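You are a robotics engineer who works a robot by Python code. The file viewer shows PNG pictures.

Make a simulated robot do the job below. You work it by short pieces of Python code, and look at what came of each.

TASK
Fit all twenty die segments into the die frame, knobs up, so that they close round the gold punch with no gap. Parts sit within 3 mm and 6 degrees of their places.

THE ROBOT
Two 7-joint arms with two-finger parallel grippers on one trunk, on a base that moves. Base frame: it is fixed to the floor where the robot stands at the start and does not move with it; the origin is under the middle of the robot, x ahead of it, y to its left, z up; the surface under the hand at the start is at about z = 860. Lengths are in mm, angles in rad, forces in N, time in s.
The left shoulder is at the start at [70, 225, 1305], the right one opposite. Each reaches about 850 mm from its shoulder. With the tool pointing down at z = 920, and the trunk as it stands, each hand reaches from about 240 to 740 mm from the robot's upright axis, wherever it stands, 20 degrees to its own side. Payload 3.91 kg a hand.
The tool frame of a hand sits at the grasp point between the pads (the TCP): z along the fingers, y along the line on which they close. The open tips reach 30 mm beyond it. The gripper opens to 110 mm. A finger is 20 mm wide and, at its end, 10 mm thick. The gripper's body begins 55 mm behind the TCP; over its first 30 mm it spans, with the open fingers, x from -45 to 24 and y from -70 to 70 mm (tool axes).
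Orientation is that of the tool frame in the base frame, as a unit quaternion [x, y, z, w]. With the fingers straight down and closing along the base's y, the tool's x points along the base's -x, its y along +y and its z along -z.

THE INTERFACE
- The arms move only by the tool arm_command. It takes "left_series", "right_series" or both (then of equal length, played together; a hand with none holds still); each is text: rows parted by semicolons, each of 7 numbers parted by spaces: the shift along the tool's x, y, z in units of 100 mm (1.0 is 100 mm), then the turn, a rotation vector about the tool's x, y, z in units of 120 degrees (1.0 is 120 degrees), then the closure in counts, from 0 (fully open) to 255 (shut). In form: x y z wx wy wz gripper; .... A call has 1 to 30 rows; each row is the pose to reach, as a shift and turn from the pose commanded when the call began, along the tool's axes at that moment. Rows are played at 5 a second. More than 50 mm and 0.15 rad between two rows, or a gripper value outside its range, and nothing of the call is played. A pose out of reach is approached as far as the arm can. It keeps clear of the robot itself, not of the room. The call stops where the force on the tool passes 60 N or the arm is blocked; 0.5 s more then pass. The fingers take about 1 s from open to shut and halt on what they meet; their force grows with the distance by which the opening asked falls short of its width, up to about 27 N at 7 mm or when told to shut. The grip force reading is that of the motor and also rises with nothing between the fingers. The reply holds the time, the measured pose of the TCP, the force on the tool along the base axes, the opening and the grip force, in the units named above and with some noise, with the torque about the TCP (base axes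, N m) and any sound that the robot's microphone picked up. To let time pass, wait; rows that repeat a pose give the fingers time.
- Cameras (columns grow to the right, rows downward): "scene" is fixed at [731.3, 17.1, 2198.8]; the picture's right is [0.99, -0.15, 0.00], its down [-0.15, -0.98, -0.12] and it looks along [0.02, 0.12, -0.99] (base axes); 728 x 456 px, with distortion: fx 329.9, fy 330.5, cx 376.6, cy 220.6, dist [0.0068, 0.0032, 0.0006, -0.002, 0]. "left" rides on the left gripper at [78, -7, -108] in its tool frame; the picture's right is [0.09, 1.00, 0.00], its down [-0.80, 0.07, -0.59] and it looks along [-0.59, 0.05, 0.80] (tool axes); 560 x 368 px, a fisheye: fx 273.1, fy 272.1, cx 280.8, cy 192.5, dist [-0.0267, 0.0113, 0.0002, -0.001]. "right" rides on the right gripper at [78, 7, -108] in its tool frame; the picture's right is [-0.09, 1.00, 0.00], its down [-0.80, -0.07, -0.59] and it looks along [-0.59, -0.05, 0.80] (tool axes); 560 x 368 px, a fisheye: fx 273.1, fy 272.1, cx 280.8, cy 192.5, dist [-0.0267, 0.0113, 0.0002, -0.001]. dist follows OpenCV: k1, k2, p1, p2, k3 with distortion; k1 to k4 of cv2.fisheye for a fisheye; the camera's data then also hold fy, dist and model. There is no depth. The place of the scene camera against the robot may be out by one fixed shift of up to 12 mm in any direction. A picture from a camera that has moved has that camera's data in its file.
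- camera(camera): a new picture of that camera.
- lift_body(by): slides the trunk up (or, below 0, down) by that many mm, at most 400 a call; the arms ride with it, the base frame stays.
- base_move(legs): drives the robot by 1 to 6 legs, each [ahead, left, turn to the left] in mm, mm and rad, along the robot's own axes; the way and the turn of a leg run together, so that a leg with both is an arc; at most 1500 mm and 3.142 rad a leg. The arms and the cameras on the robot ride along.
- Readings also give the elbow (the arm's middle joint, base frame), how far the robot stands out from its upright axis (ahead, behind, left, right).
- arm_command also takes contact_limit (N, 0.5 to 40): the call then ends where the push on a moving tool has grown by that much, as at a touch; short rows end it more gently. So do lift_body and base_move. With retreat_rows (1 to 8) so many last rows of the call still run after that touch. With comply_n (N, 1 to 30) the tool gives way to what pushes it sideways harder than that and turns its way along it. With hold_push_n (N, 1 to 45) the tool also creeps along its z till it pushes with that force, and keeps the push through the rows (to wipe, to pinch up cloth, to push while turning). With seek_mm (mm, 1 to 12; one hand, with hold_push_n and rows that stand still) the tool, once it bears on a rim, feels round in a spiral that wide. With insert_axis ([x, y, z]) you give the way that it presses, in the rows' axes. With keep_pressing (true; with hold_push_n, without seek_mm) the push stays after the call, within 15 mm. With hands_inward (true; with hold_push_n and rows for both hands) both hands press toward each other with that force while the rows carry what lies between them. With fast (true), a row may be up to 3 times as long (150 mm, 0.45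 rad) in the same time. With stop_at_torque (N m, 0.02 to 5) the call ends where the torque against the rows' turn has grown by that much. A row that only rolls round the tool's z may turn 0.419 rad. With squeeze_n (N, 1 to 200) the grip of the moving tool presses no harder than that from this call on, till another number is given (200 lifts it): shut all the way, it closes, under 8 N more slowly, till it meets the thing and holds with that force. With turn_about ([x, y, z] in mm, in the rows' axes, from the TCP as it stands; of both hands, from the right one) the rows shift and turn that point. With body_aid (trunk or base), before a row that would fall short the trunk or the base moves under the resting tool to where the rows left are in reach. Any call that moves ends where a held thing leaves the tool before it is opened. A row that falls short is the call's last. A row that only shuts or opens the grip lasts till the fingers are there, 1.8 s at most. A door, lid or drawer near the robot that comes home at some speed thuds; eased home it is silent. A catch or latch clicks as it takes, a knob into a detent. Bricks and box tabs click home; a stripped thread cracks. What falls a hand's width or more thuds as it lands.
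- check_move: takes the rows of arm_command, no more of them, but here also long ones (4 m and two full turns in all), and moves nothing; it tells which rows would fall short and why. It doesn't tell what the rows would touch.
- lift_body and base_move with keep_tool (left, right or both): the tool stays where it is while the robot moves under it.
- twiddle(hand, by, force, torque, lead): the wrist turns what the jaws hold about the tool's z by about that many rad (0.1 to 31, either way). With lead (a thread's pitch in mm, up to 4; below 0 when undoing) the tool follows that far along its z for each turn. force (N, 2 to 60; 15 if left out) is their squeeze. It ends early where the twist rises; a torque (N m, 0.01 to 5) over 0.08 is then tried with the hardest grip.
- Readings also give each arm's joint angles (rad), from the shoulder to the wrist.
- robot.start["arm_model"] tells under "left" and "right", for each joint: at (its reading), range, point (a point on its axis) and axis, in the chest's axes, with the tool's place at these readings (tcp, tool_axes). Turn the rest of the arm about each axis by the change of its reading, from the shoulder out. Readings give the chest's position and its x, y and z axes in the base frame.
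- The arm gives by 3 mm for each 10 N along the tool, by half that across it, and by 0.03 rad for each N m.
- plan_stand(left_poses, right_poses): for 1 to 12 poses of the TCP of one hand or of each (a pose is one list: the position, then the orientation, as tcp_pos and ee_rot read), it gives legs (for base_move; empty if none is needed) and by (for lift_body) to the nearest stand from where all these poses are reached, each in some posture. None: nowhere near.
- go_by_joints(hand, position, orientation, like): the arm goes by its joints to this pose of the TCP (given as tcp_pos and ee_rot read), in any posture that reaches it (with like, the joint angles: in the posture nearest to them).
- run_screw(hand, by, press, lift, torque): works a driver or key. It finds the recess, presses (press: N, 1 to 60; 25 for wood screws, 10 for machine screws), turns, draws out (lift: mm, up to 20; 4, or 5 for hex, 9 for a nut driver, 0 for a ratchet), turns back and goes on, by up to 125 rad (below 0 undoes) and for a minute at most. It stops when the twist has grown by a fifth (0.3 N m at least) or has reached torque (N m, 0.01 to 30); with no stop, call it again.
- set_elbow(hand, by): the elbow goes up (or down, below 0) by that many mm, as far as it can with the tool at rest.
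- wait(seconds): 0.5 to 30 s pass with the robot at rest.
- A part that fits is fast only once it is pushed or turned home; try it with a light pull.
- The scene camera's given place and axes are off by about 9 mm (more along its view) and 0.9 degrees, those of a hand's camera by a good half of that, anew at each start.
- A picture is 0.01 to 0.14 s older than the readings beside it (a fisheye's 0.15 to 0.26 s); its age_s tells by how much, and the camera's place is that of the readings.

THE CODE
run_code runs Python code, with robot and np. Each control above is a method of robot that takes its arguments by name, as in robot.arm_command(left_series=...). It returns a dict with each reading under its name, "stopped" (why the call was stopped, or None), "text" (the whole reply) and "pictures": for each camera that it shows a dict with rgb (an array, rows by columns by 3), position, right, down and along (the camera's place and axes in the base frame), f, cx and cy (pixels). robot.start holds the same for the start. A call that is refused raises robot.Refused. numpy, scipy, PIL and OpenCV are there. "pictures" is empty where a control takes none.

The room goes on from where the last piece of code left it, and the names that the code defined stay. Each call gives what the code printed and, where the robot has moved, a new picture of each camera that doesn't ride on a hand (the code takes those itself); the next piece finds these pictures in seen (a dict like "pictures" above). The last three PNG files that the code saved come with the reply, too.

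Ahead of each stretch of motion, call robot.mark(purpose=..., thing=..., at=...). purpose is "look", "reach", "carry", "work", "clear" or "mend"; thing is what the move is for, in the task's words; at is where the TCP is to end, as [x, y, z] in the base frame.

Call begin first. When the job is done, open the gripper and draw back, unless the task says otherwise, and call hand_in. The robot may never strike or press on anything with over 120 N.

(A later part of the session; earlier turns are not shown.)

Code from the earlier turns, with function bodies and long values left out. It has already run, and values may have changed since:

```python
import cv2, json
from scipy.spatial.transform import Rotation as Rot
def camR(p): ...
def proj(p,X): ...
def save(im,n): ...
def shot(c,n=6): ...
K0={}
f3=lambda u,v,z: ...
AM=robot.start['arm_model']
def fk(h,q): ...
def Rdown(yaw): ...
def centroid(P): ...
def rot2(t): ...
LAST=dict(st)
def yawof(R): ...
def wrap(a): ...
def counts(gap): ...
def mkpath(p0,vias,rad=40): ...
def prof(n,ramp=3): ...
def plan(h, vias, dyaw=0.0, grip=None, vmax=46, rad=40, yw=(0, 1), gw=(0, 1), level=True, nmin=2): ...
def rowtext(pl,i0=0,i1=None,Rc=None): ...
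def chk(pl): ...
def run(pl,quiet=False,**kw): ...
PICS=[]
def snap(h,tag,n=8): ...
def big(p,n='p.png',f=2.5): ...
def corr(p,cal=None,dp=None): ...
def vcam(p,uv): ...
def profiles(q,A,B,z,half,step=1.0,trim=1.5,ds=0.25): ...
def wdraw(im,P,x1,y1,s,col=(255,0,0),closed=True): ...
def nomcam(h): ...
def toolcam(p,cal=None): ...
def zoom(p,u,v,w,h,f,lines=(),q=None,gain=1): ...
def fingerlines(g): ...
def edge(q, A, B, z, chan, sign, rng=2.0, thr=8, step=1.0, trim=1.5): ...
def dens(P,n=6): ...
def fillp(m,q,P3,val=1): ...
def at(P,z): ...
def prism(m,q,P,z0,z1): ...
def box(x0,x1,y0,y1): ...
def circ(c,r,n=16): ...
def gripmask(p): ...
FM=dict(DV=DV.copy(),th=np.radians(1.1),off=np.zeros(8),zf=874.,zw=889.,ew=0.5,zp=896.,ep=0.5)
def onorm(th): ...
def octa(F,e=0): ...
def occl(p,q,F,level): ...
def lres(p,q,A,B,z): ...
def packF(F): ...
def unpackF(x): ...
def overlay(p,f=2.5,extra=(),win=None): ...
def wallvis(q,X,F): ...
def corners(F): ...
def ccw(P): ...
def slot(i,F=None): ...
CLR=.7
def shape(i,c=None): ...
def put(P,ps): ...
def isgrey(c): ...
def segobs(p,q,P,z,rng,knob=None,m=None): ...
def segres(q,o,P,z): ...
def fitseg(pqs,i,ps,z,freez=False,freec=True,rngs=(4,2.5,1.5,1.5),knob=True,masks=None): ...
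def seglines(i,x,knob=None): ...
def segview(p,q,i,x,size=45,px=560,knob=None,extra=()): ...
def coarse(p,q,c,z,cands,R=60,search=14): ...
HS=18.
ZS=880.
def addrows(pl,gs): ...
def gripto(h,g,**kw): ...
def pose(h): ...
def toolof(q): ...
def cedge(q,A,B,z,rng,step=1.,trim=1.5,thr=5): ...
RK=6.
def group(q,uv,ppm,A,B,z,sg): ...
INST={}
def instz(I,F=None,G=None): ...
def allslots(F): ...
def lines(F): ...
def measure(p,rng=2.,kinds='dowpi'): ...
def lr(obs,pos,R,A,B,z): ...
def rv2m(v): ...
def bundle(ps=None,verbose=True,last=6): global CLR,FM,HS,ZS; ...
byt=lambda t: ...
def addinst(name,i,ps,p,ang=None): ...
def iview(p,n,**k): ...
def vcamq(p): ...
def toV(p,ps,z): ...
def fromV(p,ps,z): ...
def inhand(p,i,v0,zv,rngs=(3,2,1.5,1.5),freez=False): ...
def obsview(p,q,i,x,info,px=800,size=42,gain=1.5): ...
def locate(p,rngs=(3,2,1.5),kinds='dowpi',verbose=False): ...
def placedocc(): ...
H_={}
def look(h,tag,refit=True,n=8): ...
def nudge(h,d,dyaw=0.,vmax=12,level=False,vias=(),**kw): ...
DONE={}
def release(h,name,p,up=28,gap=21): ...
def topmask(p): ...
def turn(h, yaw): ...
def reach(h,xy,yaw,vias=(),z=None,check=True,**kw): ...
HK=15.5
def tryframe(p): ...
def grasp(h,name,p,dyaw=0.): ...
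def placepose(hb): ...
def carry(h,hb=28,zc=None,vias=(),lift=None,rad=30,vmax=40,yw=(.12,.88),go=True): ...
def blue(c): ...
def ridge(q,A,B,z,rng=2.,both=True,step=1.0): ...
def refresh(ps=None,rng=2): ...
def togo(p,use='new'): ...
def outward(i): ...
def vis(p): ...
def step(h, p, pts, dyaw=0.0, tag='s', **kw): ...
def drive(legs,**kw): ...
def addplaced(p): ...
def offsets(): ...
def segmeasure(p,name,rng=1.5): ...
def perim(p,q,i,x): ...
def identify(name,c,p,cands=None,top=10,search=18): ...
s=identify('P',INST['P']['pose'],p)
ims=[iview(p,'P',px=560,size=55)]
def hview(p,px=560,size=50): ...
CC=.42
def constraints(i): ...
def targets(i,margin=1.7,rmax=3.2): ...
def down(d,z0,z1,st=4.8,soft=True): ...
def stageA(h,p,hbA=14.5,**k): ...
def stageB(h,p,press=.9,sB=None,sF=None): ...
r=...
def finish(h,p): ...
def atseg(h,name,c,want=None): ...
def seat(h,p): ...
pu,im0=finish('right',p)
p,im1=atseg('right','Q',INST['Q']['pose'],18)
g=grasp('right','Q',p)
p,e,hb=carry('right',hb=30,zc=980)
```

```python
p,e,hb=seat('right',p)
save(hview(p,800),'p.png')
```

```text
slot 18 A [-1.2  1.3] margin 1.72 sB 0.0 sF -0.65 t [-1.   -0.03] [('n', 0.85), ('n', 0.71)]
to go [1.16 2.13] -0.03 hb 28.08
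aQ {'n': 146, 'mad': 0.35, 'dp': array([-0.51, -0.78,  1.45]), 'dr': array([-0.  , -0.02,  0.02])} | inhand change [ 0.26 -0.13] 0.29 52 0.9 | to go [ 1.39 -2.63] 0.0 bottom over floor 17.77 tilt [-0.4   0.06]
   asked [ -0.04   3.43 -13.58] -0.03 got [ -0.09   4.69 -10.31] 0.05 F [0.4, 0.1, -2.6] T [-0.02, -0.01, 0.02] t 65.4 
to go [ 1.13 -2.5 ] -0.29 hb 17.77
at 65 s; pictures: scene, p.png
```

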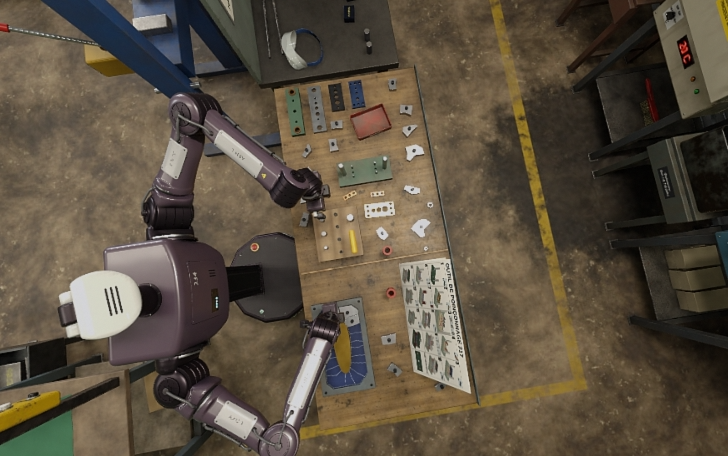

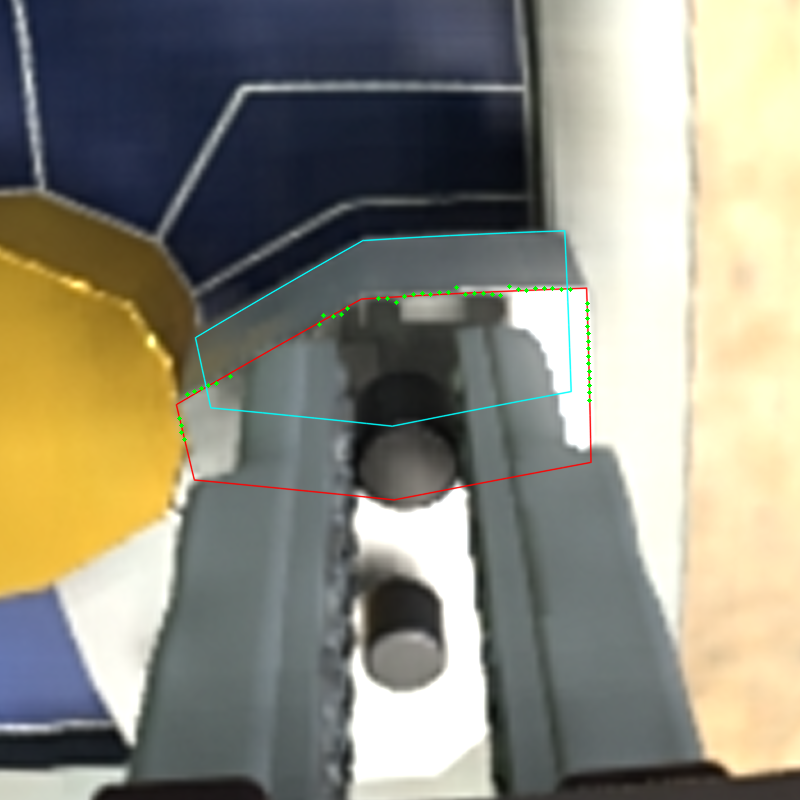

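```python
def stageB(h,p,press=.9,sB=None,sF=None):
    i=H_['slot']; dA,n,t,b,f=targets(i); sB=b if sB is None else sB; sF=f if sF is None else sF
    e,hb=togo(p,'new' if p['fi_']['inl']>.9 and p['fi_']['n']>60 else 'mid')
    dB=e[:2]-(CC+press)*n+sB*t; dF=e[:2]-(CC+press*.5)*n+sF*t; z=min(0,15-hb)
    rows=([[0,0,z]] if z<-1 else [])+[[*dB,z-.3],[*dB,z-1.5]]+down(dB,z-1.5,7.5-hb,4,False)+[[*dF,4-hb],[*dF,.8-hb],[*dF,-1.2-hb]]
    return step(h,p,rows,e[2] if abs(e[2])>.003 else 0.,tag='b',contact_limit=7)
def seat(h,p):
    p,r=stageA(h,p); e,hb=togo(p)
    if not r['stopped'] and 12<hb<19: p,r=stageB(h,p); e,hb=togo(p)
    return p,e,hb
def tail(pl,T,dz=(4.5,1.8,.5,0)):
    for d in dz:
        pl['P']=np.vstack([pl['P'],np.array(T)+[0,0,d]])
        for k in('yaw','tilt','g'): pl[k]=np.concatenate([pl[k],pl[k][-1:]])
    return pl
def carry(h,hb=30,zc=None,vias=(),lift=None,rad=30,vmax=40,yw=(.12,.88),go=True,rise=True):
    T,yaw=placepose(hb); p0=pose(h)[0]; zc=max(T[2]+22,982) if zc is None else zc
    pl=plan(h,([[p0[0],p0[1],lift or zc]] if rise else [])+list(vias)+[[T[0],T[1],zc],T+[0,0,9]],turn(h,yaw),rad=rad,vmax=vmax,yw=yw); tail(pl,T)
    t=chk(pl)
    if t!='every row is in reach': print(t); raise RuntimeError('reach')
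    if not go: return pl
    robot.mark(purpose='carry',thing='die segment',at=[float(v) for v in placepose(0)[0]])
    r=run(pl); assert not r['stopped']
    return look(h,'hov'+H_['name'])
p,r=stageB('right',p); e,hb=togo(p)
save(hview(p,800),'p.png')
```

```text
slot 18 A [-1.2  1.3] margin 1.72 sB 0.0 sF -0.65 t [-1.   -0.03] [('n', 0.85), ('n', 0.71)]
to go [ 1.26 -2.56] -0.14 hb 17.77
STOP stopped in row 8 (right hand): the force on the tool changed by as much as was asked; the commanded pose now lies on the row's line, as far along as the tool got
bQ {'n': 123, 'mad': 0.32, 'dp': array([ 0.07, -0.14, -0.67]), 'dr': array([ 0.  ,  0.14, -0.01])} | inhand change [ 0.08 -0.1 ] -0.01 52 0.88 | to go [-0.97  0.18] -0.22 bottom over floor -0.31 tilt [-0.67  0.24]
   asked [  1.93  -3.42 -18.97] 0.0 got [  2.36  -2.81 -18.08] 0.22 F [-2.8, 2.6, -0.3] T [0.06, 0.06, -0.01] t 67.8 stop
to go [-1.05  0.28] -0.21 hb -0.32
at 68 s; pictures: scene, p.png
```

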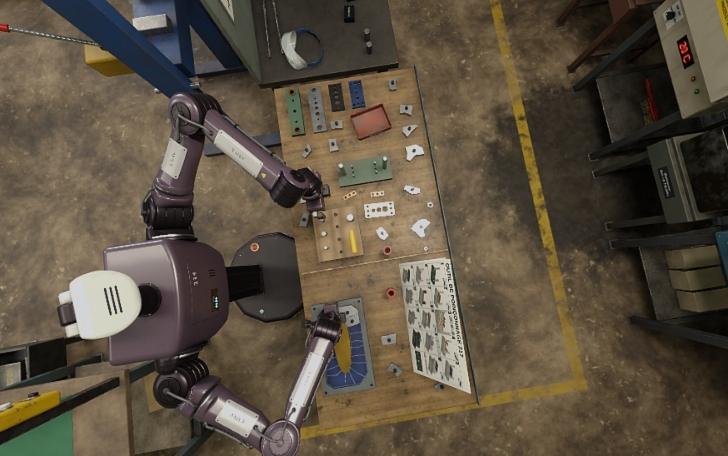

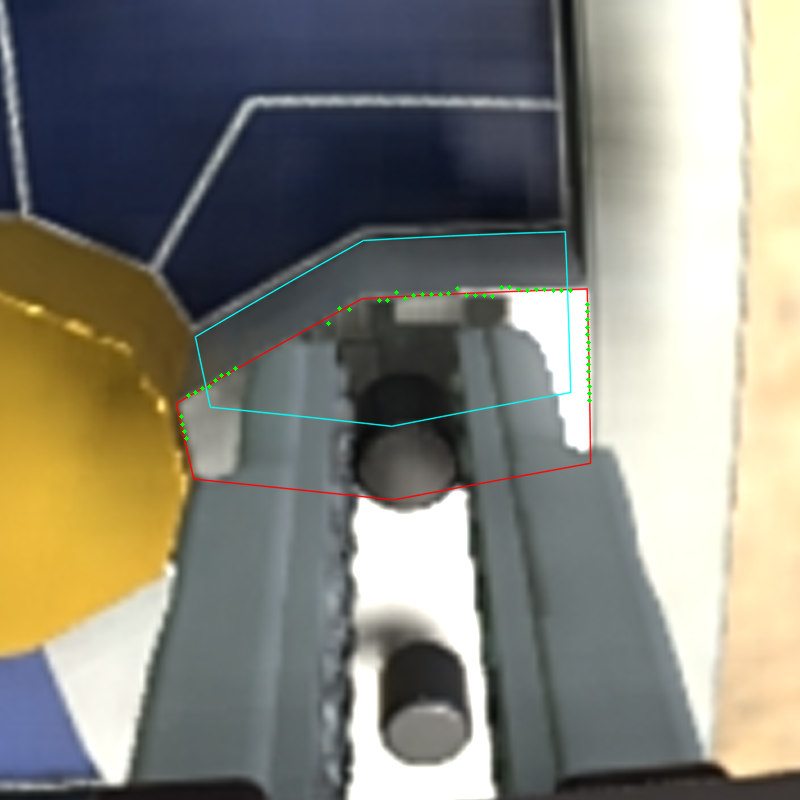

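```python
pu,im0=finish('right',p)
reach('right',[741,-414],45)
p,im1=atseg('right','S',[741,-414],15)
segmeasure(p,'R',2.5); bundle(last=1); offsets()
g=grasp('right','S',p)
p,e,hb=carry('right')
save(np.hstack([im0,im1,hview(p)]),'p.png'); save(overlay(p,3),'r.png'); big(byt('preS'),'q.png',2)
```

```text
released Q {'n': 149, 'mad': 0.31, 'dp': array([-0.69, -0.13, -3.47]), 'dr': array([0.06, 0.14, 0.07])} off [ 0.8  -0.31] 0.16 64 0.94 gap 21.5 None
t=72.7 right pos=[ 739.67277408 -415.62353266  956.37521367] yaw=45.1 tilt=[-0.03 -0.22] gap=33.3 gf=0.0 F=[-0.5, 0.4, 0.1] q=[1.587, 0.503, -2.217, 0.583, -1.194, 0.522, 0.963] elbow=[455.0, -355.9, 1297.1] stopped=None
S [(0.97, 15, 315, 1412, 0.15), (0.5, 4, 136, 1460, 0.48), (0.48, 1, 308, 1436, 0.35), (0.46, 2, 136, 1389, 0.38), (0.46, 2, 311, 1376, 0.33)] [ 742.1 -418.1]
{'zf': 871.29, 'zw': 882.41, 'ew': 0.72, 'zp': 894.82, 'ep': -0.18} sd [0.47 0.47 0.04 0.47 0.04] {'ZS': 878.53, 'HS': 19.47, 'CLR': 0.37} [0.49 0.09 0.03] maxsd DV 2.11
left [ 2.24 -0.96 -1.88] [-0.09  0.06  0.18] sd [1.21 1.09 0.76] [0.38 0.38 0.22]
right [-2.92 -0.03  9.16] [-0.69 -0.34  0.49] sd [0.19 0.24 0.42] [0.02 0.04 0.05]
  preS right 88 mad 0.22 [0.71 0.48 0.51] [-0.06 -0.01 -0.13]
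{0: (0.1, -0.5, -0.1), 14: (0.3, 1.2, -0.3), 19: (0.0, -0.1, 0.1), 18: (0.9, -0.3, 0.2)}
t=74.6 right pos=[ 741.08446111 -418.21961914  916.08211137] yaw=45.0 tilt=[-0.11 -0.23] gap=12.2 gf=26.5 F=[-0.2, -0.5, 0.2] q=[1.473, 0.428, -2.257, 0.436, -1.119, 0.592, 0.963] elbow=[459.2, -335.2, 1264.3] stopped=None
held S slot 15 {'n': 52, 'mad': 0.19, 'dp': array([-1.11,  2.13,  0.33]), 'dr': array([-0.02,  0.02, -0.03])} z: [-37.85 -36.5  -36.77 -47.59] -> -39.29 v [ 4.52 -0.73] -90.18 before [ 0.01 -2.6 ] -89.54 43 0.81
t=78.7 right pos=[ 498.64003748 -238.09359417  957.19415678] yaw=90.5 tilt=[ 0.17 -0.24] gap=12.2 gf=26.8 F=[0.4, 0.0, -2.4] q=[1.744, 0.997, -2.079, 2.096, -1.211, -0.105, 1.047] elbow=[362.2, -470.6, 1327.6] stopped=None
hovS {'n': 43, 'mad': 0.12, 'dp': array([-0.53,  0.53,  1.11]), 'dr': array([0.01, 0.04, 0.  ])} | inhand change [-1.81  1.05] 2.66 37 0.89 | to go [ 0.98 -2.61] -0.31 bottom over floor 28.26 tilt [ 0.13 -0.22]
at 79 s; pictures: scene, p.png, r.png, q.png
```

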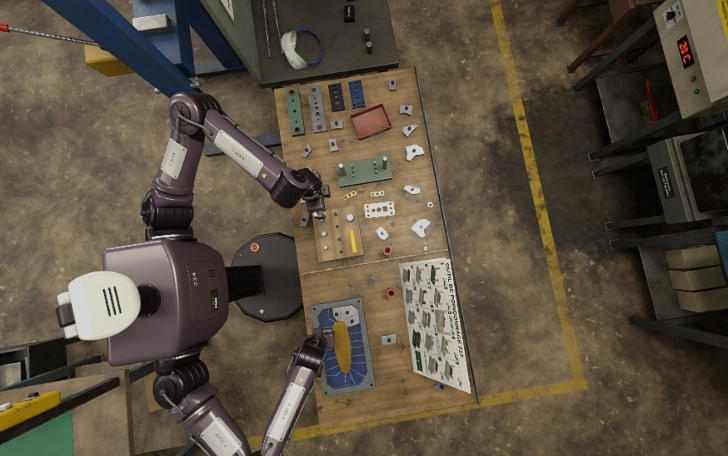

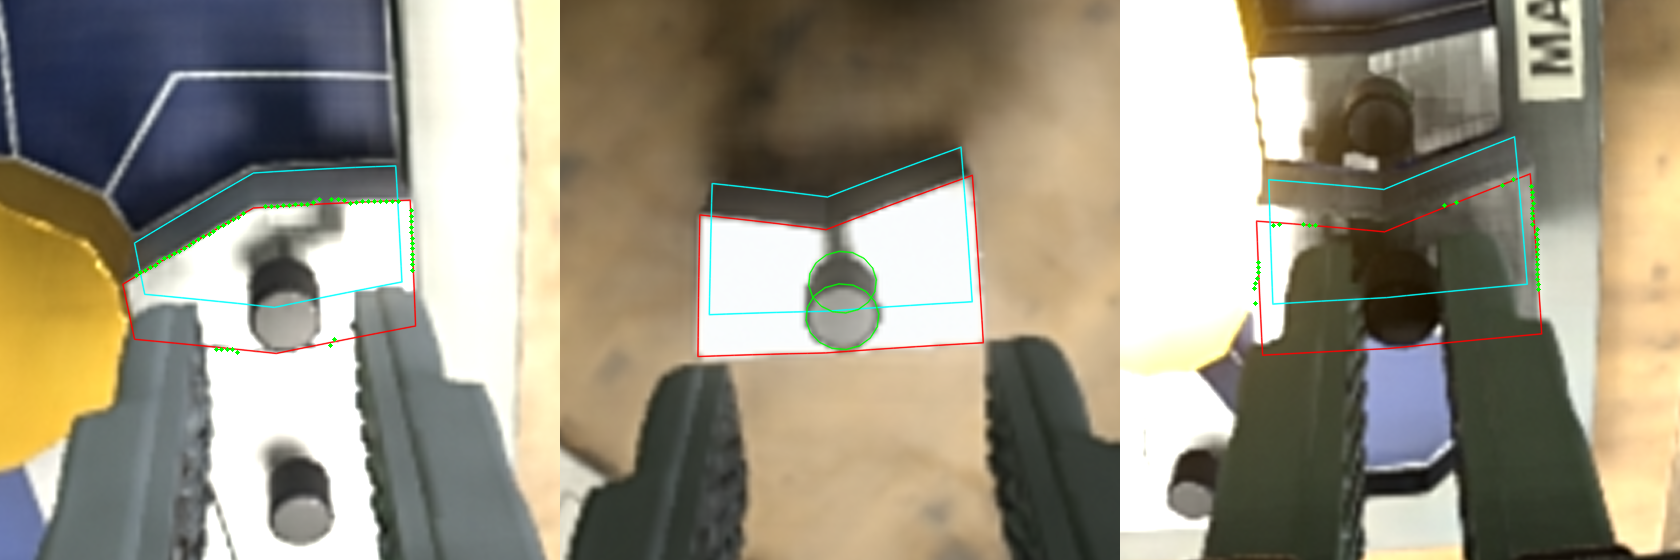

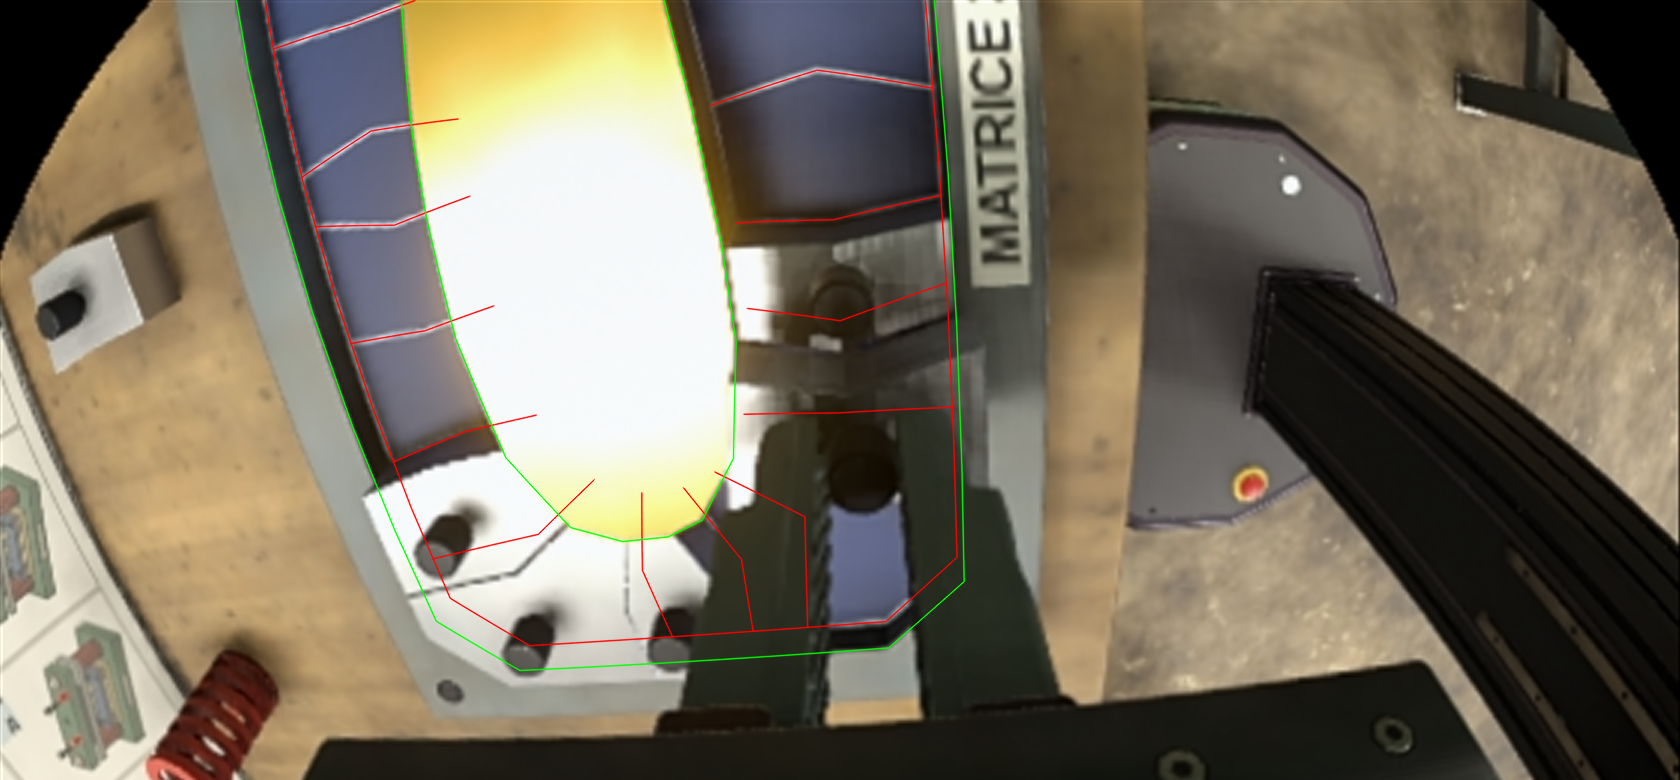

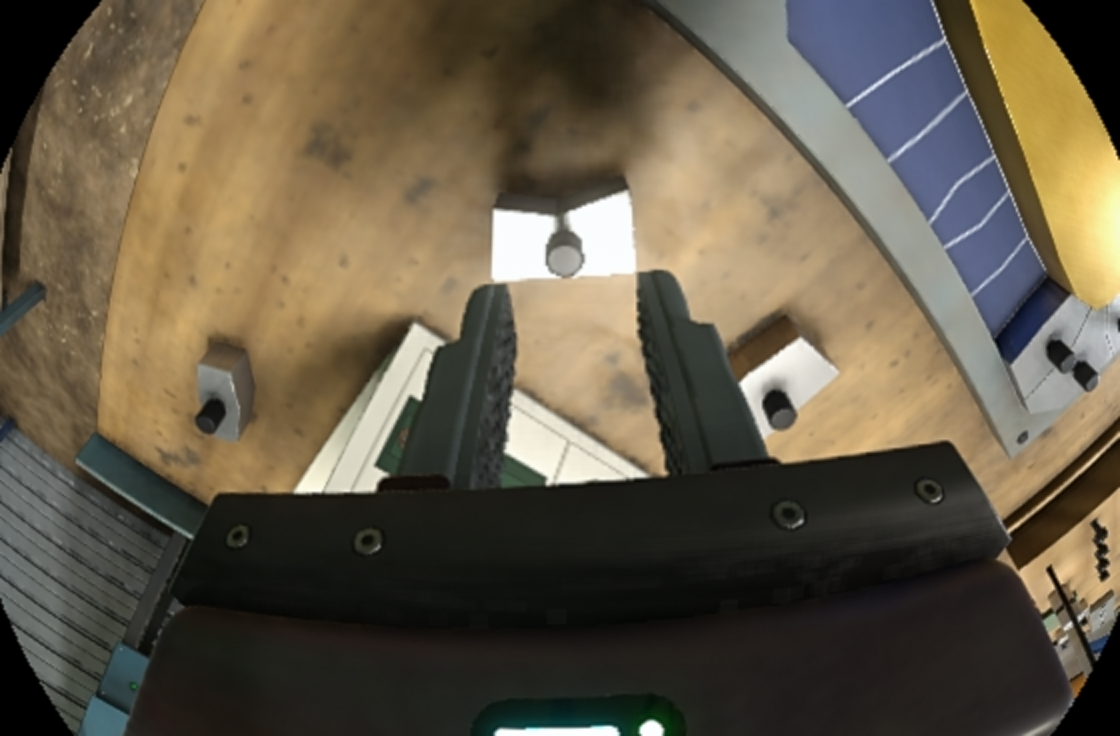

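```python
def heldfit(g,i,v0,zs,info):
    za,zb,zr=zs; wa=6 if info else 2; z0=(wa*za+1.5*zb+1.5*zr)/(wa+3); best=None
    for dx in(0,1.5,-1.5):
        x,f=inhand(g,i,[v0[0]+.4+dx,.1,v0[2]],z0,(2.5,2,1.5,1.5))
        if best is None or f['n']*f['inl']>best[1]['n']*best[1]['inl']: best=(x,f)
    xc,fc=inhand(g,i,best[0][:3],z0,(1.5,1.5),freez=True)
    zv=z0+np.clip(xc[3]-z0,-1.5,1.5)*2/(wa+5)
    xh,fh=inhand(g,i,best[0][:3],zv,(2,1.5,1.5))
    print('held slot',i,info,'z:',np.round([za,zb,zr,xc[3]],2),'->',round(zv,2),'v',xh[:2].round(2),np.degrees(xh[2]).round(2),'before',v0[:2].round(2),np.degrees(v0[2]).round(2),fh['n'],round(fh['inl'],2))
    g['x_']=xh; g['fi_']=fh; return xh,zv
def grasp(h,name,p,dyaw=0.):
    I=INST[name]; i=I['slot']; q=corr(p)
    x,fi=fitseg([(p,q)],i,I['pose'],ZS,freec=False,rngs=(2,1.5,1.5))
    assert fi['inl']>.85 and fi['n']>55,(fi['inl'],fi['n'])
    tp=toolof(q)[0]; d=np.r_[x[:2],ZS+36]-tp
    robot.mark(purpose='reach',thing='die segment',at=[float(v) for v in tp+d])
    p0=pose(h)[0]; lat=np.hypot(*d[:2])
    vias=[p0+d] if lat<3 and abs(dyaw)<.2 else [p0+d+[0,0,min(22,-d[2]*.6)],p0+d]
    pl=addrows(plan(h,vias,dyaw,vmax=18,rad=14,yw=(0,.7)),[255]); t=chk(pl); assert t=='every row is in reach',t
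    r=run(pl)
    assert not r['stopped'] and 10<LAST[h+'_finger_gap']<14.5
    g=snap(h,'held'+name); info=tryframe(g); INST[name]['pose']=x[:3].copy()
    v0,za=toV(g,x[:3],ZS); zs=(za,ZS-(tp[2]+d[2]+.2),ZS-LAST[h+'_tcp_pos'][2])
    xh,zv=heldfit(g,i,v0,zs,info)
    H_.clear(); H_.update(slot=i,v=xh[:3].copy(),zv=zv,name=name,held=g,zs=zs)
    return g
v0,za=toV(g,INST['S']['pose'],ZS); xh,zv=heldfit(g,15,v0,H_['zs'][:3],True); H_.update(v=xh[:3].copy(),zv=zv)
p['x_'],p['fi_']=inhand(p,15,H_['v'],zv,(2,1.5,1.5)); print(p['x_'],p['fi_']['n'],p['fi_']['inl']); togo(p); togo(p,'old')
save(np.hstack([hview(g,800),hview(p,800)]),'p.png')
a=byt('preS'); print(identify('T',[905,-500],a)); save(iview(a,'T',px=600),'q.png')
```

```text
held slot 15 True z: [-37.85 -36.5  -36.77 -38.48] -> -37.63 v [-0.15  0.11] -89.22 before [ 0.01 -2.6 ] -89.54 81 0.95
[ -0.1778257    0.02979466  -1.56173553 -37.63121513   0.36757365] 64 0.78125
to go [1.71 2.09] -1.01 hb 29.93
to go [1.79 2.06] -1.27 hb 29.93
T [(1.0, 3, 26, 737, 0.14), (0.72, 3, 197, 677, 0.22), (0.57, 8, 297, 584, 0.18), (0.53, 17, 288, 552, 0.25), (0.51, 5, 198, 541, 0.29)] [ 908.  -503.1]
1.0
at 79 s; pictures: p.png, q.png
```

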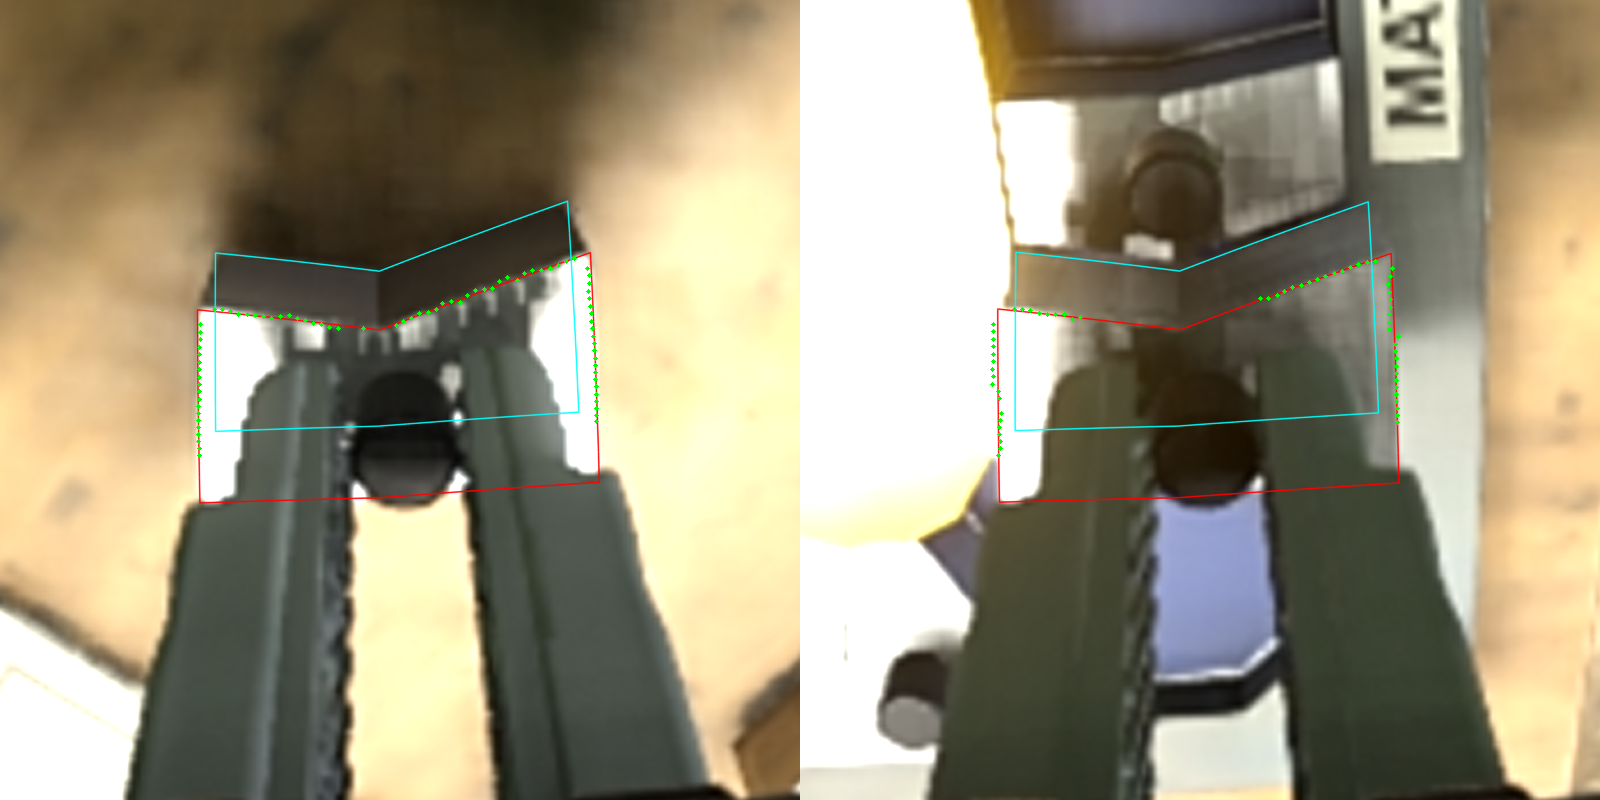

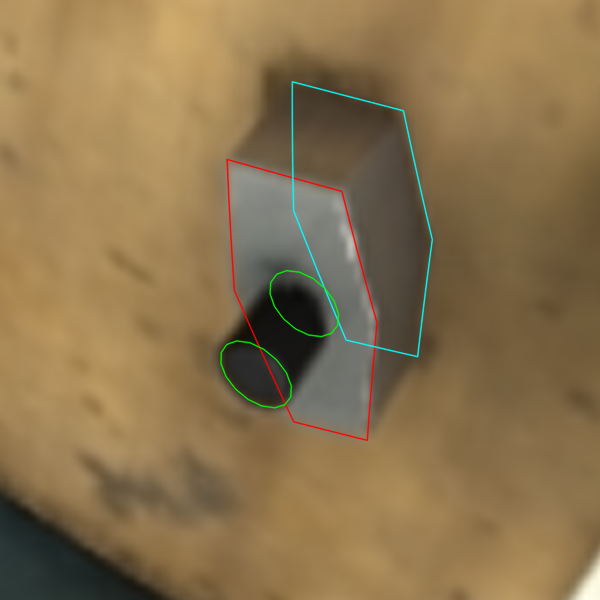

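```python
p,r=stageA('right',p); e,hb=togo(p)
if not r['stopped'] and 12<hb<19: p,r=stageB('right',p,sF=.45); e,hb=togo(p)
save(hview(p,800),'p.png')
```

```text
slot 15 A [-0.9  2.5] margin 1.73 sB -1.15 sF -0.75 t [-0.17 -0.99] [('n', -0.35), ('n', -0.41)]
to go [1.75 2.08] -1.14 hb 29.93
aS {'n': 40, 'mad': 0.19, 'dp': array([-0.89,  0.38,  2.05]), 'dr': array([0.01, 0.04, 0.01])} | inhand change [-0.09  0.07] -0.22 65 0.77 | to go [ 0.08 -2.86] 0.12 bottom over floor 16.74 tilt [ 0.04 -0.17]
   asked [  0.85   4.58 -15.43] -1.14 got [  1.71   4.92 -13.19] -1.39 F [-0.8, -0.8, -2.3] T [0.04, 0.02, 0.01] t 80.0 
to go [ 0.15 -2.77] 0.33 hb 16.74
slot 15 A [-0.9  2.5] margin 1.73 sB -1.15 sF -0.75 t [-0.17 -0.99] [('n', -0.35), ('n', -0.41)]
to go [ 0.12 -2.82] 0.23 hb 16.74
STOP stopped in row 8 (right hand): the force on the tool changed by as much as was asked; the commanded pose now lies on the row's line, as far along as the tool got
bS {'n': 38, 'mad': 0.23, 'dp': array([-1.27, -0.84,  0.47]), 'dr': array([-0.04,  0.09,  0.01])} | inhand change [ 0.33 -0.01] -0.04 65 1.0 | to go [-0.19  0.48] 0.09 bottom over floor 0.17 tilt [-0.08 -0.22]
   asked [  0.9   -3.41 -17.94] 0.23 got [  0.27  -3.34 -16.57] 0.03 F [-1.4, 0.4, -1.5] T [-0.01, 0.06, 0.03] t 82.2 stop
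to go [-0.2   0.14] 0.12 hb 0.17
at 82 s; pictures: scene, p.png
```

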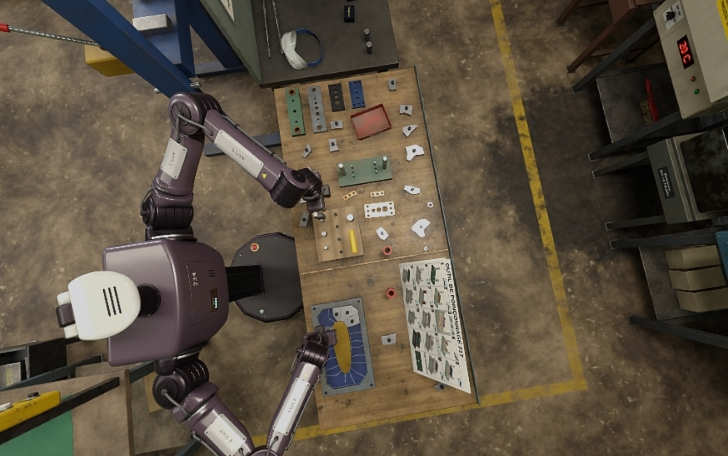

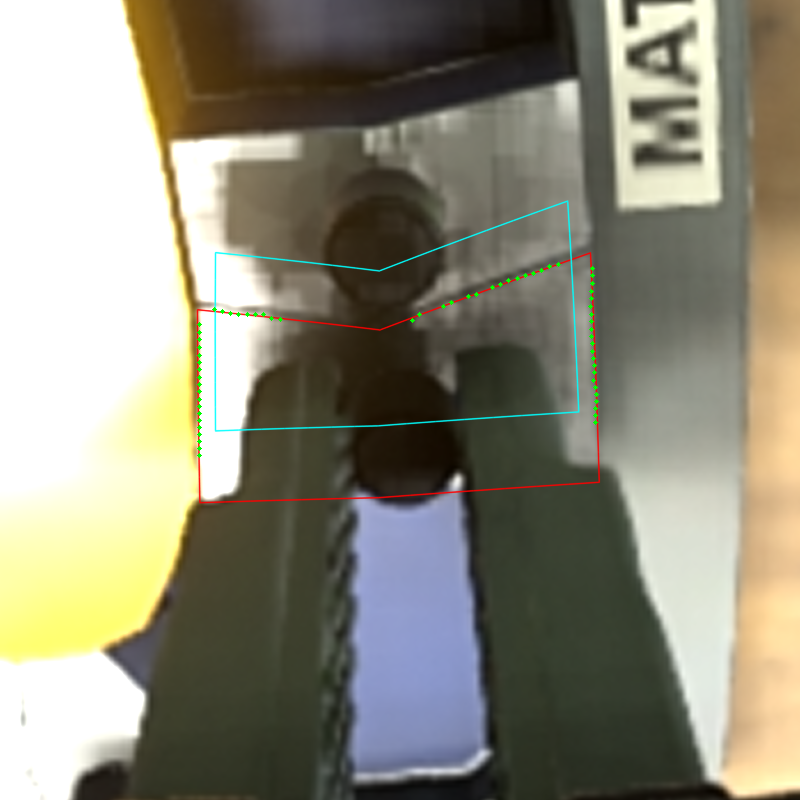

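```python
H_['v']=p['x_'][:3].copy(); pu=release('right','S',p,up=95)
print(pu['dp'])
x,fi=fitseg([(pu,corr(pu))],14,INST['fO']['pose']-[0,.8,0],FM['zf']+HS,freec=False,rngs=(2,1.5,1.5),masks=[topmask(pu)]); print('O now',x[:2]-centroid(slot(14)),np.degrees(x[2]),fi['n'],fi['inl'])
INST['fO']['old']=True; INST['fO2']=dict(slot=14,pose=x[:3].copy(),where='frame'); pu['sig']=np.r_[1,1,3,.002,.002,.002]; addplaced(pu); bundle(last=1); offsets()
save(overlay(pu,3),'r.png')
POS={k:np.array(v[:2])+[4,-13] for k,v in K0.items()}; POS['T']=INST['T']['pose'][:2]; POS['R']=INST['R']['pose'][:2]
def emu(stand,poses,h='left'):
    xb,yb,psi,dz=stand; b=LAST['robot x, y, heading']; p0,R0_=pose(h); y0=np.degrees(yawof(R0_)); rows=[]
    for (x,y,z,yaw) in poses:
        w=np.r_[rot2(b[2]-np.radians(psi))@(np.array([x,y])-[xb,yb])+b[:2],z-dz]
        a=np.radians(yaw-psi+np.degrees(b[2])-y0)
        rows.append(' '.join(f'{v:.4f}' for v in np.r_[R0_.T@(w-p0)/100,0,0,-a/np.radians(120)])+' 0')
    try: return robot.check_move(**{h+'_series':'; '.join(rows)})['text']
    except Exception as ex: return 'refused '+str(ex)
for stand in[(145,-45,-35,0),(145,-22,-55,0),(145,-45,-35,-80)]:
    print(stand)
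    for k in 'FEGHIJKLMR':
        x,y=POS[k]; print('  ',k,emu(stand,[(x,y,1080,-110),(x,y,914,-110),(x,y,1100,-110),(560,-300,1100,-170),(560,-300,925,-170)])[:170])
for z in(800,1000,1200): print(z,[f3(u,v,z) for u,v in((330,1140),(0,1290),(180,1195),(500,1100))])
```

```text
released S {'n': 44, 'mad': 0.1, 'dp': array([-1.18, -0.12,  0.61]), 'dr': array([-0.  ,  0.04,  0.04])} off [-0.04 -0.14] 0.26 91 0.96 gap 21.5 None
[-1.18389236 -0.12300937  0.60571406 -0.00006822  0.00074056  0.00061749]
O now [ 0.25044975 -0.30989177] 0.4069114654114856 81 0.8395061728395061
{'zf': 871.11, 'zw': 882.26, 'ew': 0.71, 'zp': 894.65, 'ep': -0.18} sd [0.47 0.47 0.04 0.47 0.04] {'ZS': 878.39, 'HS': 19.49, 'CLR': 0.37} [0.49 0.09 0.03] maxsd DV 1.91
left [ 2.24 -0.96 -1.88] [-0.09  0.06  0.18] sd [1.21 1.09 0.76] [0.38 0.38 0.22]
right [-2.82 -0.02  9.07] [-0.68 -0.34  0.5 ] sd [0.18 0.24 0.42] [0.02 0.04 0.05]
  upS right 63 mad 0.14 [-1.   -0.12  0.63] [-0.02  0.06  0.04]
{0: (0.1, -0.5, -0.1), 19: (0.0, -0.1, 0.1), 18: (0.8, -0.3, 0.2), 15: (-0.1, -0.2, 0.4), 14: (0.2, -0.4, 0.8)}
(145, -45, -35, 0)
   F left hand would fall short: row 1, 2, 3, 4 (row 1: joint 3, 5 at its end (1 is at the shoulder); short by 498.0 mm and 1.03 rad; another posture of the arm reaches the la
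   E left hand would fall short: row 1, 2, 3, 4 (row 1: joint 3, 5 at its end (1 is at the shoulder); short by 581.0 mm and 1.065 rad; another posture of the arm reaches the l
   G left hand would fall short: row 1, 2, 3, 4 (row 1: joint 3, 5 at its end (1 is at the shoulder); short by 504.0 mm and 1.03 rad; another posture of the arm reaches the la
   H left hand would fall short: row 1, 2, 3, 4 (row 1: joint 3, 5 at its end (1 is at the shoulder); short by 399.0 mm and 0.977 rad; another posture of the arm reaches the l
   I left hand would fall short: row 1, 2, 3, 4 (row 1: joint 3, 5 at its end (1 is at the shoulder); short by 315.0 mm and 0.89 rad; another posture of the arm reaches the la
   J left hand would fall short: row 1, 2, 3, 4 (row 1: joint 3, 5 at its end (1 is at the shoulder); short by 237.0 mm and 0.785 rad; another posture of the arm reaches the l
   K left hand would fall short: row 1, 3 (row 1: joint 3, 5 at its end (1 is at the shoulder); short by 9.0 mm and 0.017 rad; another posture of the arm reaches the last pose
   L every row is in reach
   M left hand would fall short: row 3 (row 3: joint 3, 5 at its end (1 is at the shoulder); short by 24.0 mm and 0.0 rad; another posture of the arm reaches the last pose; wi
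   R every row is in reach
(145, -22, -55, 0)
   F left hand would fall short: row 1, 2, 3, 4 (row 1: joint 3, 5 at its end (1 is at the shoulder); short by 644.0 mm and 0.803 rad; another posture of the arm reaches the l
   E left hand would fall short: row 1, 2, 3, 4 (row 1: joint 3, 5 at its end (1 is at the shoulder); short by 730.0 mm and 0.82 rad; another posture of the arm reaches the la
   G left hand would fall short: row 1, 2, 3, 4 (row 1: joint 3, 5 at its end (1 is at the shoulder); short by 629.0 mm and 0.768 rad; another posture of the arm reaches the l
   H left hand would fall short: row 1, 2, 3, 4 (row 1: joint 3, 5 at its end (1 is at the shoulder); short by 520.0 mm and 0.733 rad; another posture of the arm reaches the l
   I left hand would fall short: row 1, 2, 3, 4 (row 1: joint 3, 5 at its end (1 is at the shoulder); short by 428.0 mm and 0.698 rad; another posture of the arm reaches the l
   J left hand would fall short: row 1, 2, 3, 4 (row 1: joint 3, 5 at its end (1 is at the shoulder); short by 343.0 mm and 0.646 rad; another posture of the arm reaches the l
   K left hand would fall short: row 1, 2, 3, 4 (row 1: joint 3, 5 at its end (1 is at the shoulder); short by 488.0 mm and 0.733 rad; another posture of the arm reaches the l
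   L left hand would fall short: row 1, 2, 3, 4 (row 1: joint 3, 5 at its end (1 is at the shoulder); short by 346.0 mm and 0.646 rad; another posture of the arm reaches the l
   M left hand would fall short: row 1, 2, 3, 4 (row 1: joint 3, 5 at its end (1 is at the shoulder); short by 284.0 mm and 0.646 rad; another posture of the arm reaches the l
   R every row is in reach
(145, -45, -35, -80)
   F left hand would fall short: row 1, 2, 3, 4 (row 1: joint 3, 5 at its end (1 is at the shoulder); short by 497.0 mm and 1.047 rad; another posture of the arm reaches the l
   E left hand would fall short: row 1, 2, 3, 4 (row 1: joint 3, 5 at its end (1 is at the shoulder); short by 580.0 mm and 1.082 rad; another posture of the arm reaches the l
   G left hand would fall short: row 1, 2, 3, 4 (row 1: joint 3, 5 at its end (1 is at the shoulder); short by 502.0 mm and 1.047 rad; another posture of the arm reaches the l
   H left hand would fall short: row 1, 2, 3, 4 (row 1: joint 3, 5 at its end (1 is at the shoulder); short by 397.0 mm and 0.995 rad; another posture of the arm reaches the l
   I left hand would fall short: row 1, 2, 3, 4 (row 1: joint 3, 5 at its end (1 is at the shoulder); short by 313.0 mm and 0.908 rad; another posture of the arm reaches the l
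   J left hand would fall short: row 1, 2, 3, 4 (row 1: joint 3, 5 at its end (1 is at the shoulder); short by 236.0 mm and 0.803 rad; another posture of the arm reaches the l
   K left hand would fall short: row 1, 2, 3, 4 (row 1: joint 3, 5 at its end (1 is at the shoulder); short by 277.0 mm and 0.803 rad; another posture of the arm reaches the l
   L left hand would fall short: row 1, 2, 3, 4 (row 1: joint 3, 5 at its end (1 is at the shoulder); short by 39.0 mm and 0.14 rad; another posture of the arm reaches the las
   M left hand would fall short: row 1, 2, 3, 4 (row 1: joint 3, 5 at its end (1 is at the shoulder); short by 93.0 mm and 0.471 rad; another posture of the arm reaches the la
   R every row is in reach
800 [array([-392., -290.,  800.]), array([-811., -405.,  800.]), array([-586., -327.,  800.]), array([-169., -275.,  800.])]
1000 [array([-232., -246., 1000.]), array([-590., -345., 1000.]), array([-398., -278., 1000.]), array([ -40., -233., 1000.])]
1200 [array([ -71., -202., 1200.]), array([-370., -284., 1200.]), array([-209., -229., 1200.]), array([  89., -192., 1200.])]
at 85 s; pictures: scene, r.png
```

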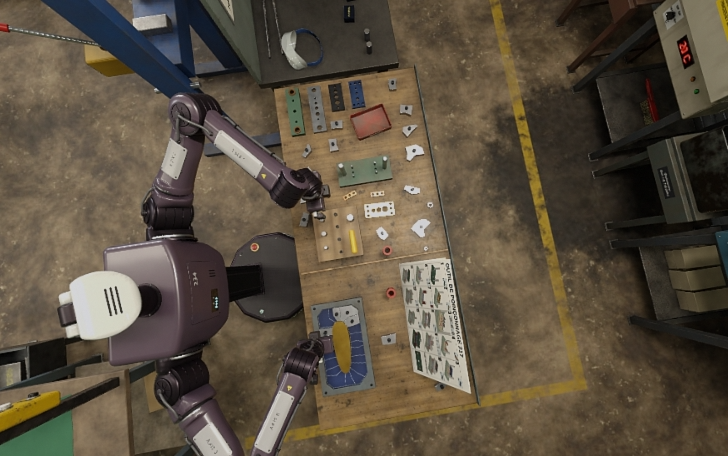

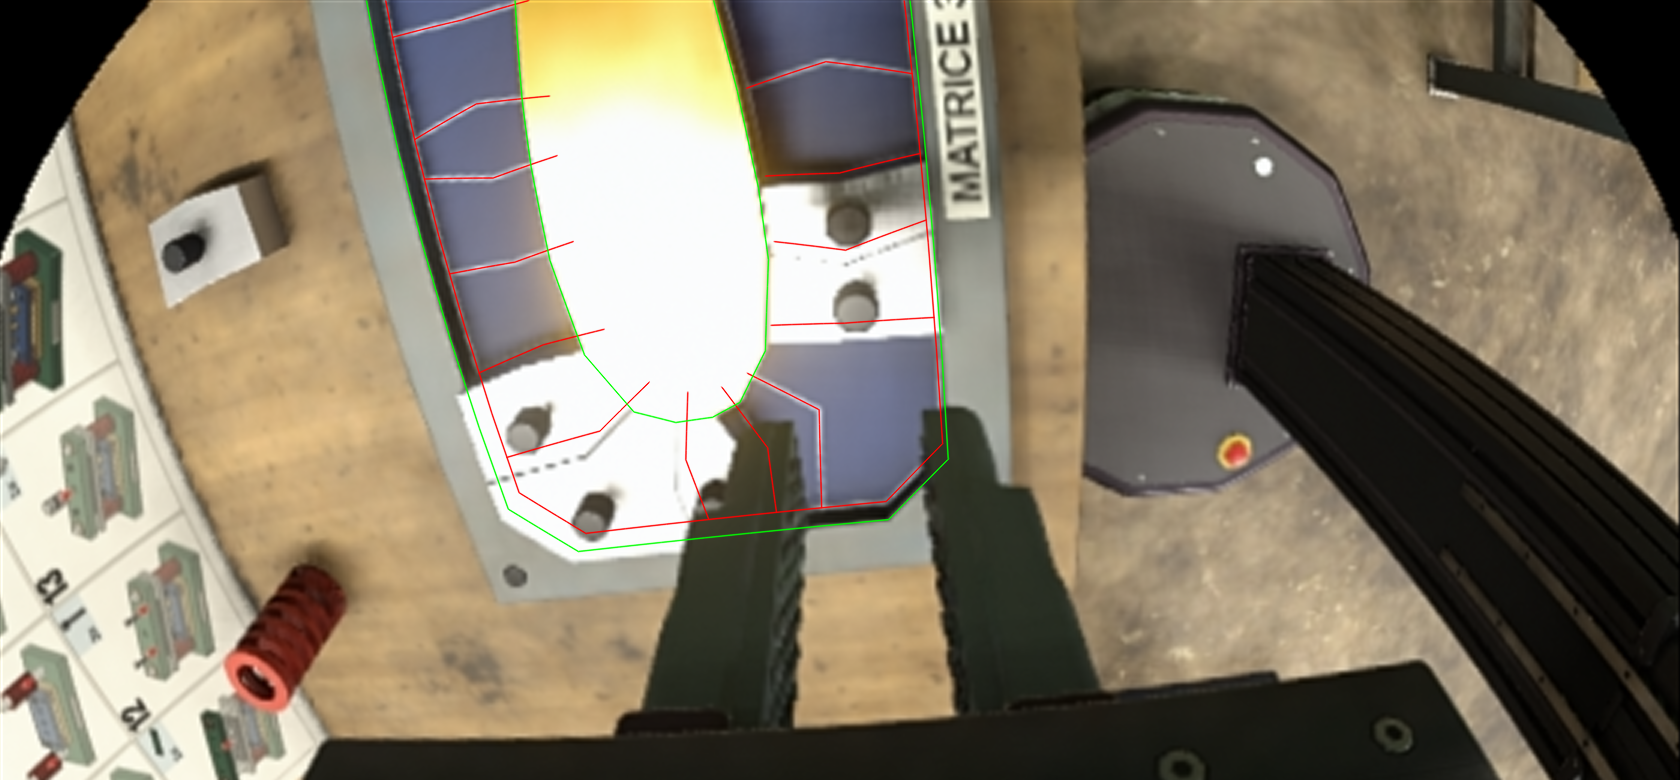

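```python
def ok(t): return '#' if t.startswith('every') else '.'
for dz,z1 in((0,1020),(140,1020),(-100,1020)):
    print('trunk',dz,'az from -70 to 90 step 10')
    for R in(200,260,320,400,480,560,600,620,640):
        s=''
        for az in range(-70,91,10):
            x=70+R*np.cos(np.radians(az)); y=225+R*np.sin(np.radians(az)); yw=-130+az*.8
            s+=ok(emu((0,0,0,dz),[(x,y,z1,yw),(x,y,914,yw),(x,y,z1,yw)]))+' '
        print(R,s)
```

```text
trunk 0 az from -70 to 90 step 10
200 . . . . . . . . . . . . . . . . . 
260 . . # # # # # # # # . . . . . . . 
320 . # # # # # # # # # # . . . . . . 
400 . . # # # # # # # # # . . . . . . 
480 . . # # # # # # # # # # . . . . . 
560 . . . . # # # # # # # # # . . . . 
600 . . . . . # # # # # # # # . . . . 
620 . . . . . . . . . . . . . . . . . 
640 . . . . . . . . . . . . . . . . . 
trunk 140 az from -70 to 90 step 10
200 . . # # # # # # # # # # # # . . . 
260 . # # # # # # # # # # # # . . . . 
320 . # # # # # # # # # # # # . . . . 
400 . # # # # # # # # # # # # # . . . 
480 . . . # # # # # # # # # # # . . . 
560 . . . . . . . . . # # # # # . . . 
600 . . . . . . . . . . . . . . . . . 
620 . . . . . . . . . . . . . . . . . 
640 . . . . . . . . . . . . . . . . . 
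trunk -100 az from -70 to 90 step 10
200 . . . . . . . . . . . . . . . . . 
260 . . # # # # # # # . . . . . . . . 
320 . . # # # # # # # # . . . . . . . 
400 . # # # # # # # # # . . . . . . . 
480 . . . # # # # # # # # . . . . . . 
560 . . . . # # # # # # # # . . . . . 
600 . . . . . # # # # # . . . . . . . 
620 . . . . . . . . . . . . . . . . . 
640 . . . . . . . . . . . . . . . . .
at 85 s; pictures: scene
```

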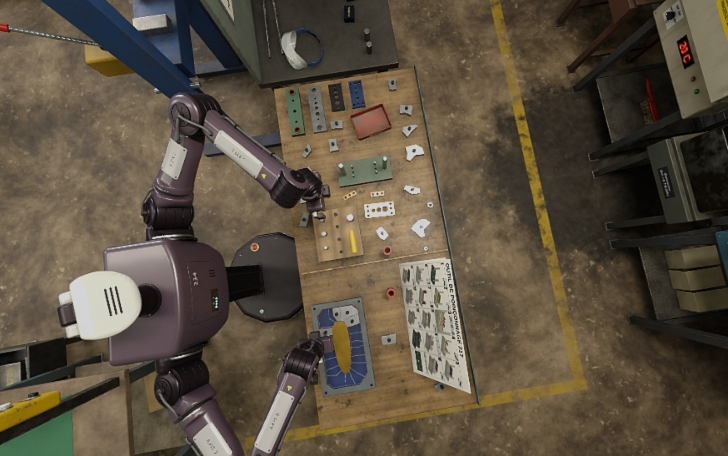

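```python
SH=np.array([64.2,224.4,.6]); LO,HI=np.array(AM['left']['range']).T
def swivel(pts):
    w=pts[5]-SH; w/=np.linalg.norm(w); dn=np.array([0,0,-1.]); dn-=w*(dn@w); dn/=np.linalg.norm(dn); out=np.cross(w,dn)
    e=pts[3]-SH; return np.arctan2(e@out,e@dn)
def iks(pos,Rt,phi,q):
    q=q.copy()
    def err(q):
        p,R,pts,ax=fk('left',q); return np.r_[(pos-p)/300,Rot.from_matrix(Rt@R.T).as_rotvec(),wrap(phi-swivel(pts))],p,pts,ax
    for it in range(25):
        e,p,pts,ax=err(q)
        if np.linalg.norm(e)<2e-3: return q,pts
        J=np.vstack([np.cross(ax,p-pts).T/300,ax.T,np.zeros(7)]); s0=swivel(pts)
        for k in range(5):
            d=pts.copy(); d[k+1:]+=np.cross(ax[k],pts[k+1:]-pts[k])*1e-4; J[6,k]=wrap(swivel(d)-s0)/1e-4
        dq=J.T@np.linalg.solve(J@J.T+1e-5*np.eye(7),e); q+=dq*min(1,.35/np.abs(dq).max())
    return None,None
print(np.degrees(swivel(fk('left',LAST['left_joint angles'])[2])))
qd=np.array([.4,0,0,1.2,0,-1.6,0]); print(fk('left',qd)[0].round(),fk('left',qd)[1].round(1))
for dzw in(-200,-100):
  print('wrist',dzw,'columns az -40..120 step 20; swivel 0..150 step 15')
  for R in(260,350,450,550,600,620):
    row=[]
    for az in range(-40,121,20):
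        a=np.radians(az); pos=SH+[R*np.cos(a),R*np.sin(a),dzw-190]; q=qd.copy(); s=''
        for b in np.linspace(0,a,5): 
            q2,_=iks(SH+[R*np.cos(b),R*np.sin(b),dzw-190],Rdown(b),0.,q); q=q if q2 is None else q2
        for phi in range(0,151,15):
            q2,pts=iks(pos,Rdown(a),np.radians(phi),q)
            if q2 is None: s+='x'; continue
            q=q2; bad=np.where((q[:6]<LO[:6]+.03)|(q[:6]>HI[:6]-.03))[0]; s+='#' if len(bad)==0 else str(bad[0]+1)
        row.append(s)
    print(R,' '.join(row))
```

```text
121.47535643584474
[ 562.  225. -465.] [[-1.  0.  0.]
 [ 0.  1.  0.]
 [-0.  0. -1.]]
wrist -200 columns az -40..120 step 20; swivel 0..150 step 15
260 ###65555333 ###65555533 ###65555533 ###65555533 ###65555533 ###65555553 ###65551111 ###65511111 #2265511111
350 ##655555532 ##655555533 ##655555533 ##655555533 ##655555533 ##655555553 ##655551111 ##655511111 ##655511111
450 ##555555322 ##555555533 ##555555533 ##555555533 ##555555553 ##555555553 ##555555555 ##555551111 ##555511111
550 2222555##22 ###5555#### ###5555#### ###5555#### ###5555###3 ###5555###3 ###5555##11 ###5555#111 ###55551111
600 22222222222 #########44 #########44 #########44 #########44 #########44 #########44 #########44 #########44
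620 22222222222 #########44 #########44 #########44 #########44 #########44 #########44 #########44 #########43
wrist -100 columns az -40..120 step 20; swivel 0..150 step 15
260 66666555533 66666555533 66666555333 66666555333 66666551111 66666511111 66666111111 66666111111 66666111111
350 66665555553 66665555533 66665555533 66665555333 66665555333 66665511111 66665511111 66665111111 66665111111
450 66665555552 66665555533 66665555533 66665555533 66665555333 66665555111 66665511111 66665111111 66665111111
550 26222xxxxxx #6555xxxxxx #6555xxxxxx #6555xxxxxx #6555xxxxxx #6555xxxxxx #6555xxxxxx #6555xxxxxx #6551xxxxxx
600 2xxxxxxxxxx #xxxxxxxxxx #xxxxxxxxxx #xxxxxxxxxx #xxxxxxxxxx #xxxxxxxxxx #xxxxxxxxxx #xxxxxxxxxx #xxxxxxxxxx
620 22222222222 ########444 ########444 ########444 ########444 ########444 ########444 ########441 #3333111111
at 85 s; pictures: none, as the robot has not moved
```

```python
S2=shot('scene',12)
save(cv2.resize(S2['rgb'][250:456,0:330],None,fx=4,fy=4,interpolation=cv2.INTER_CUBIC),'s.png')
save(cv2.resize(S2['rgb'][0:200,40:420],None,fx=4,fy=4,interpolation=cv2.INTER_CUBIC),'p.png')
l=snap('left','l2'); big(l,'l.png',2.5)
```

```text
at 85 s; pictures: s.png, p.png, l.png
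```

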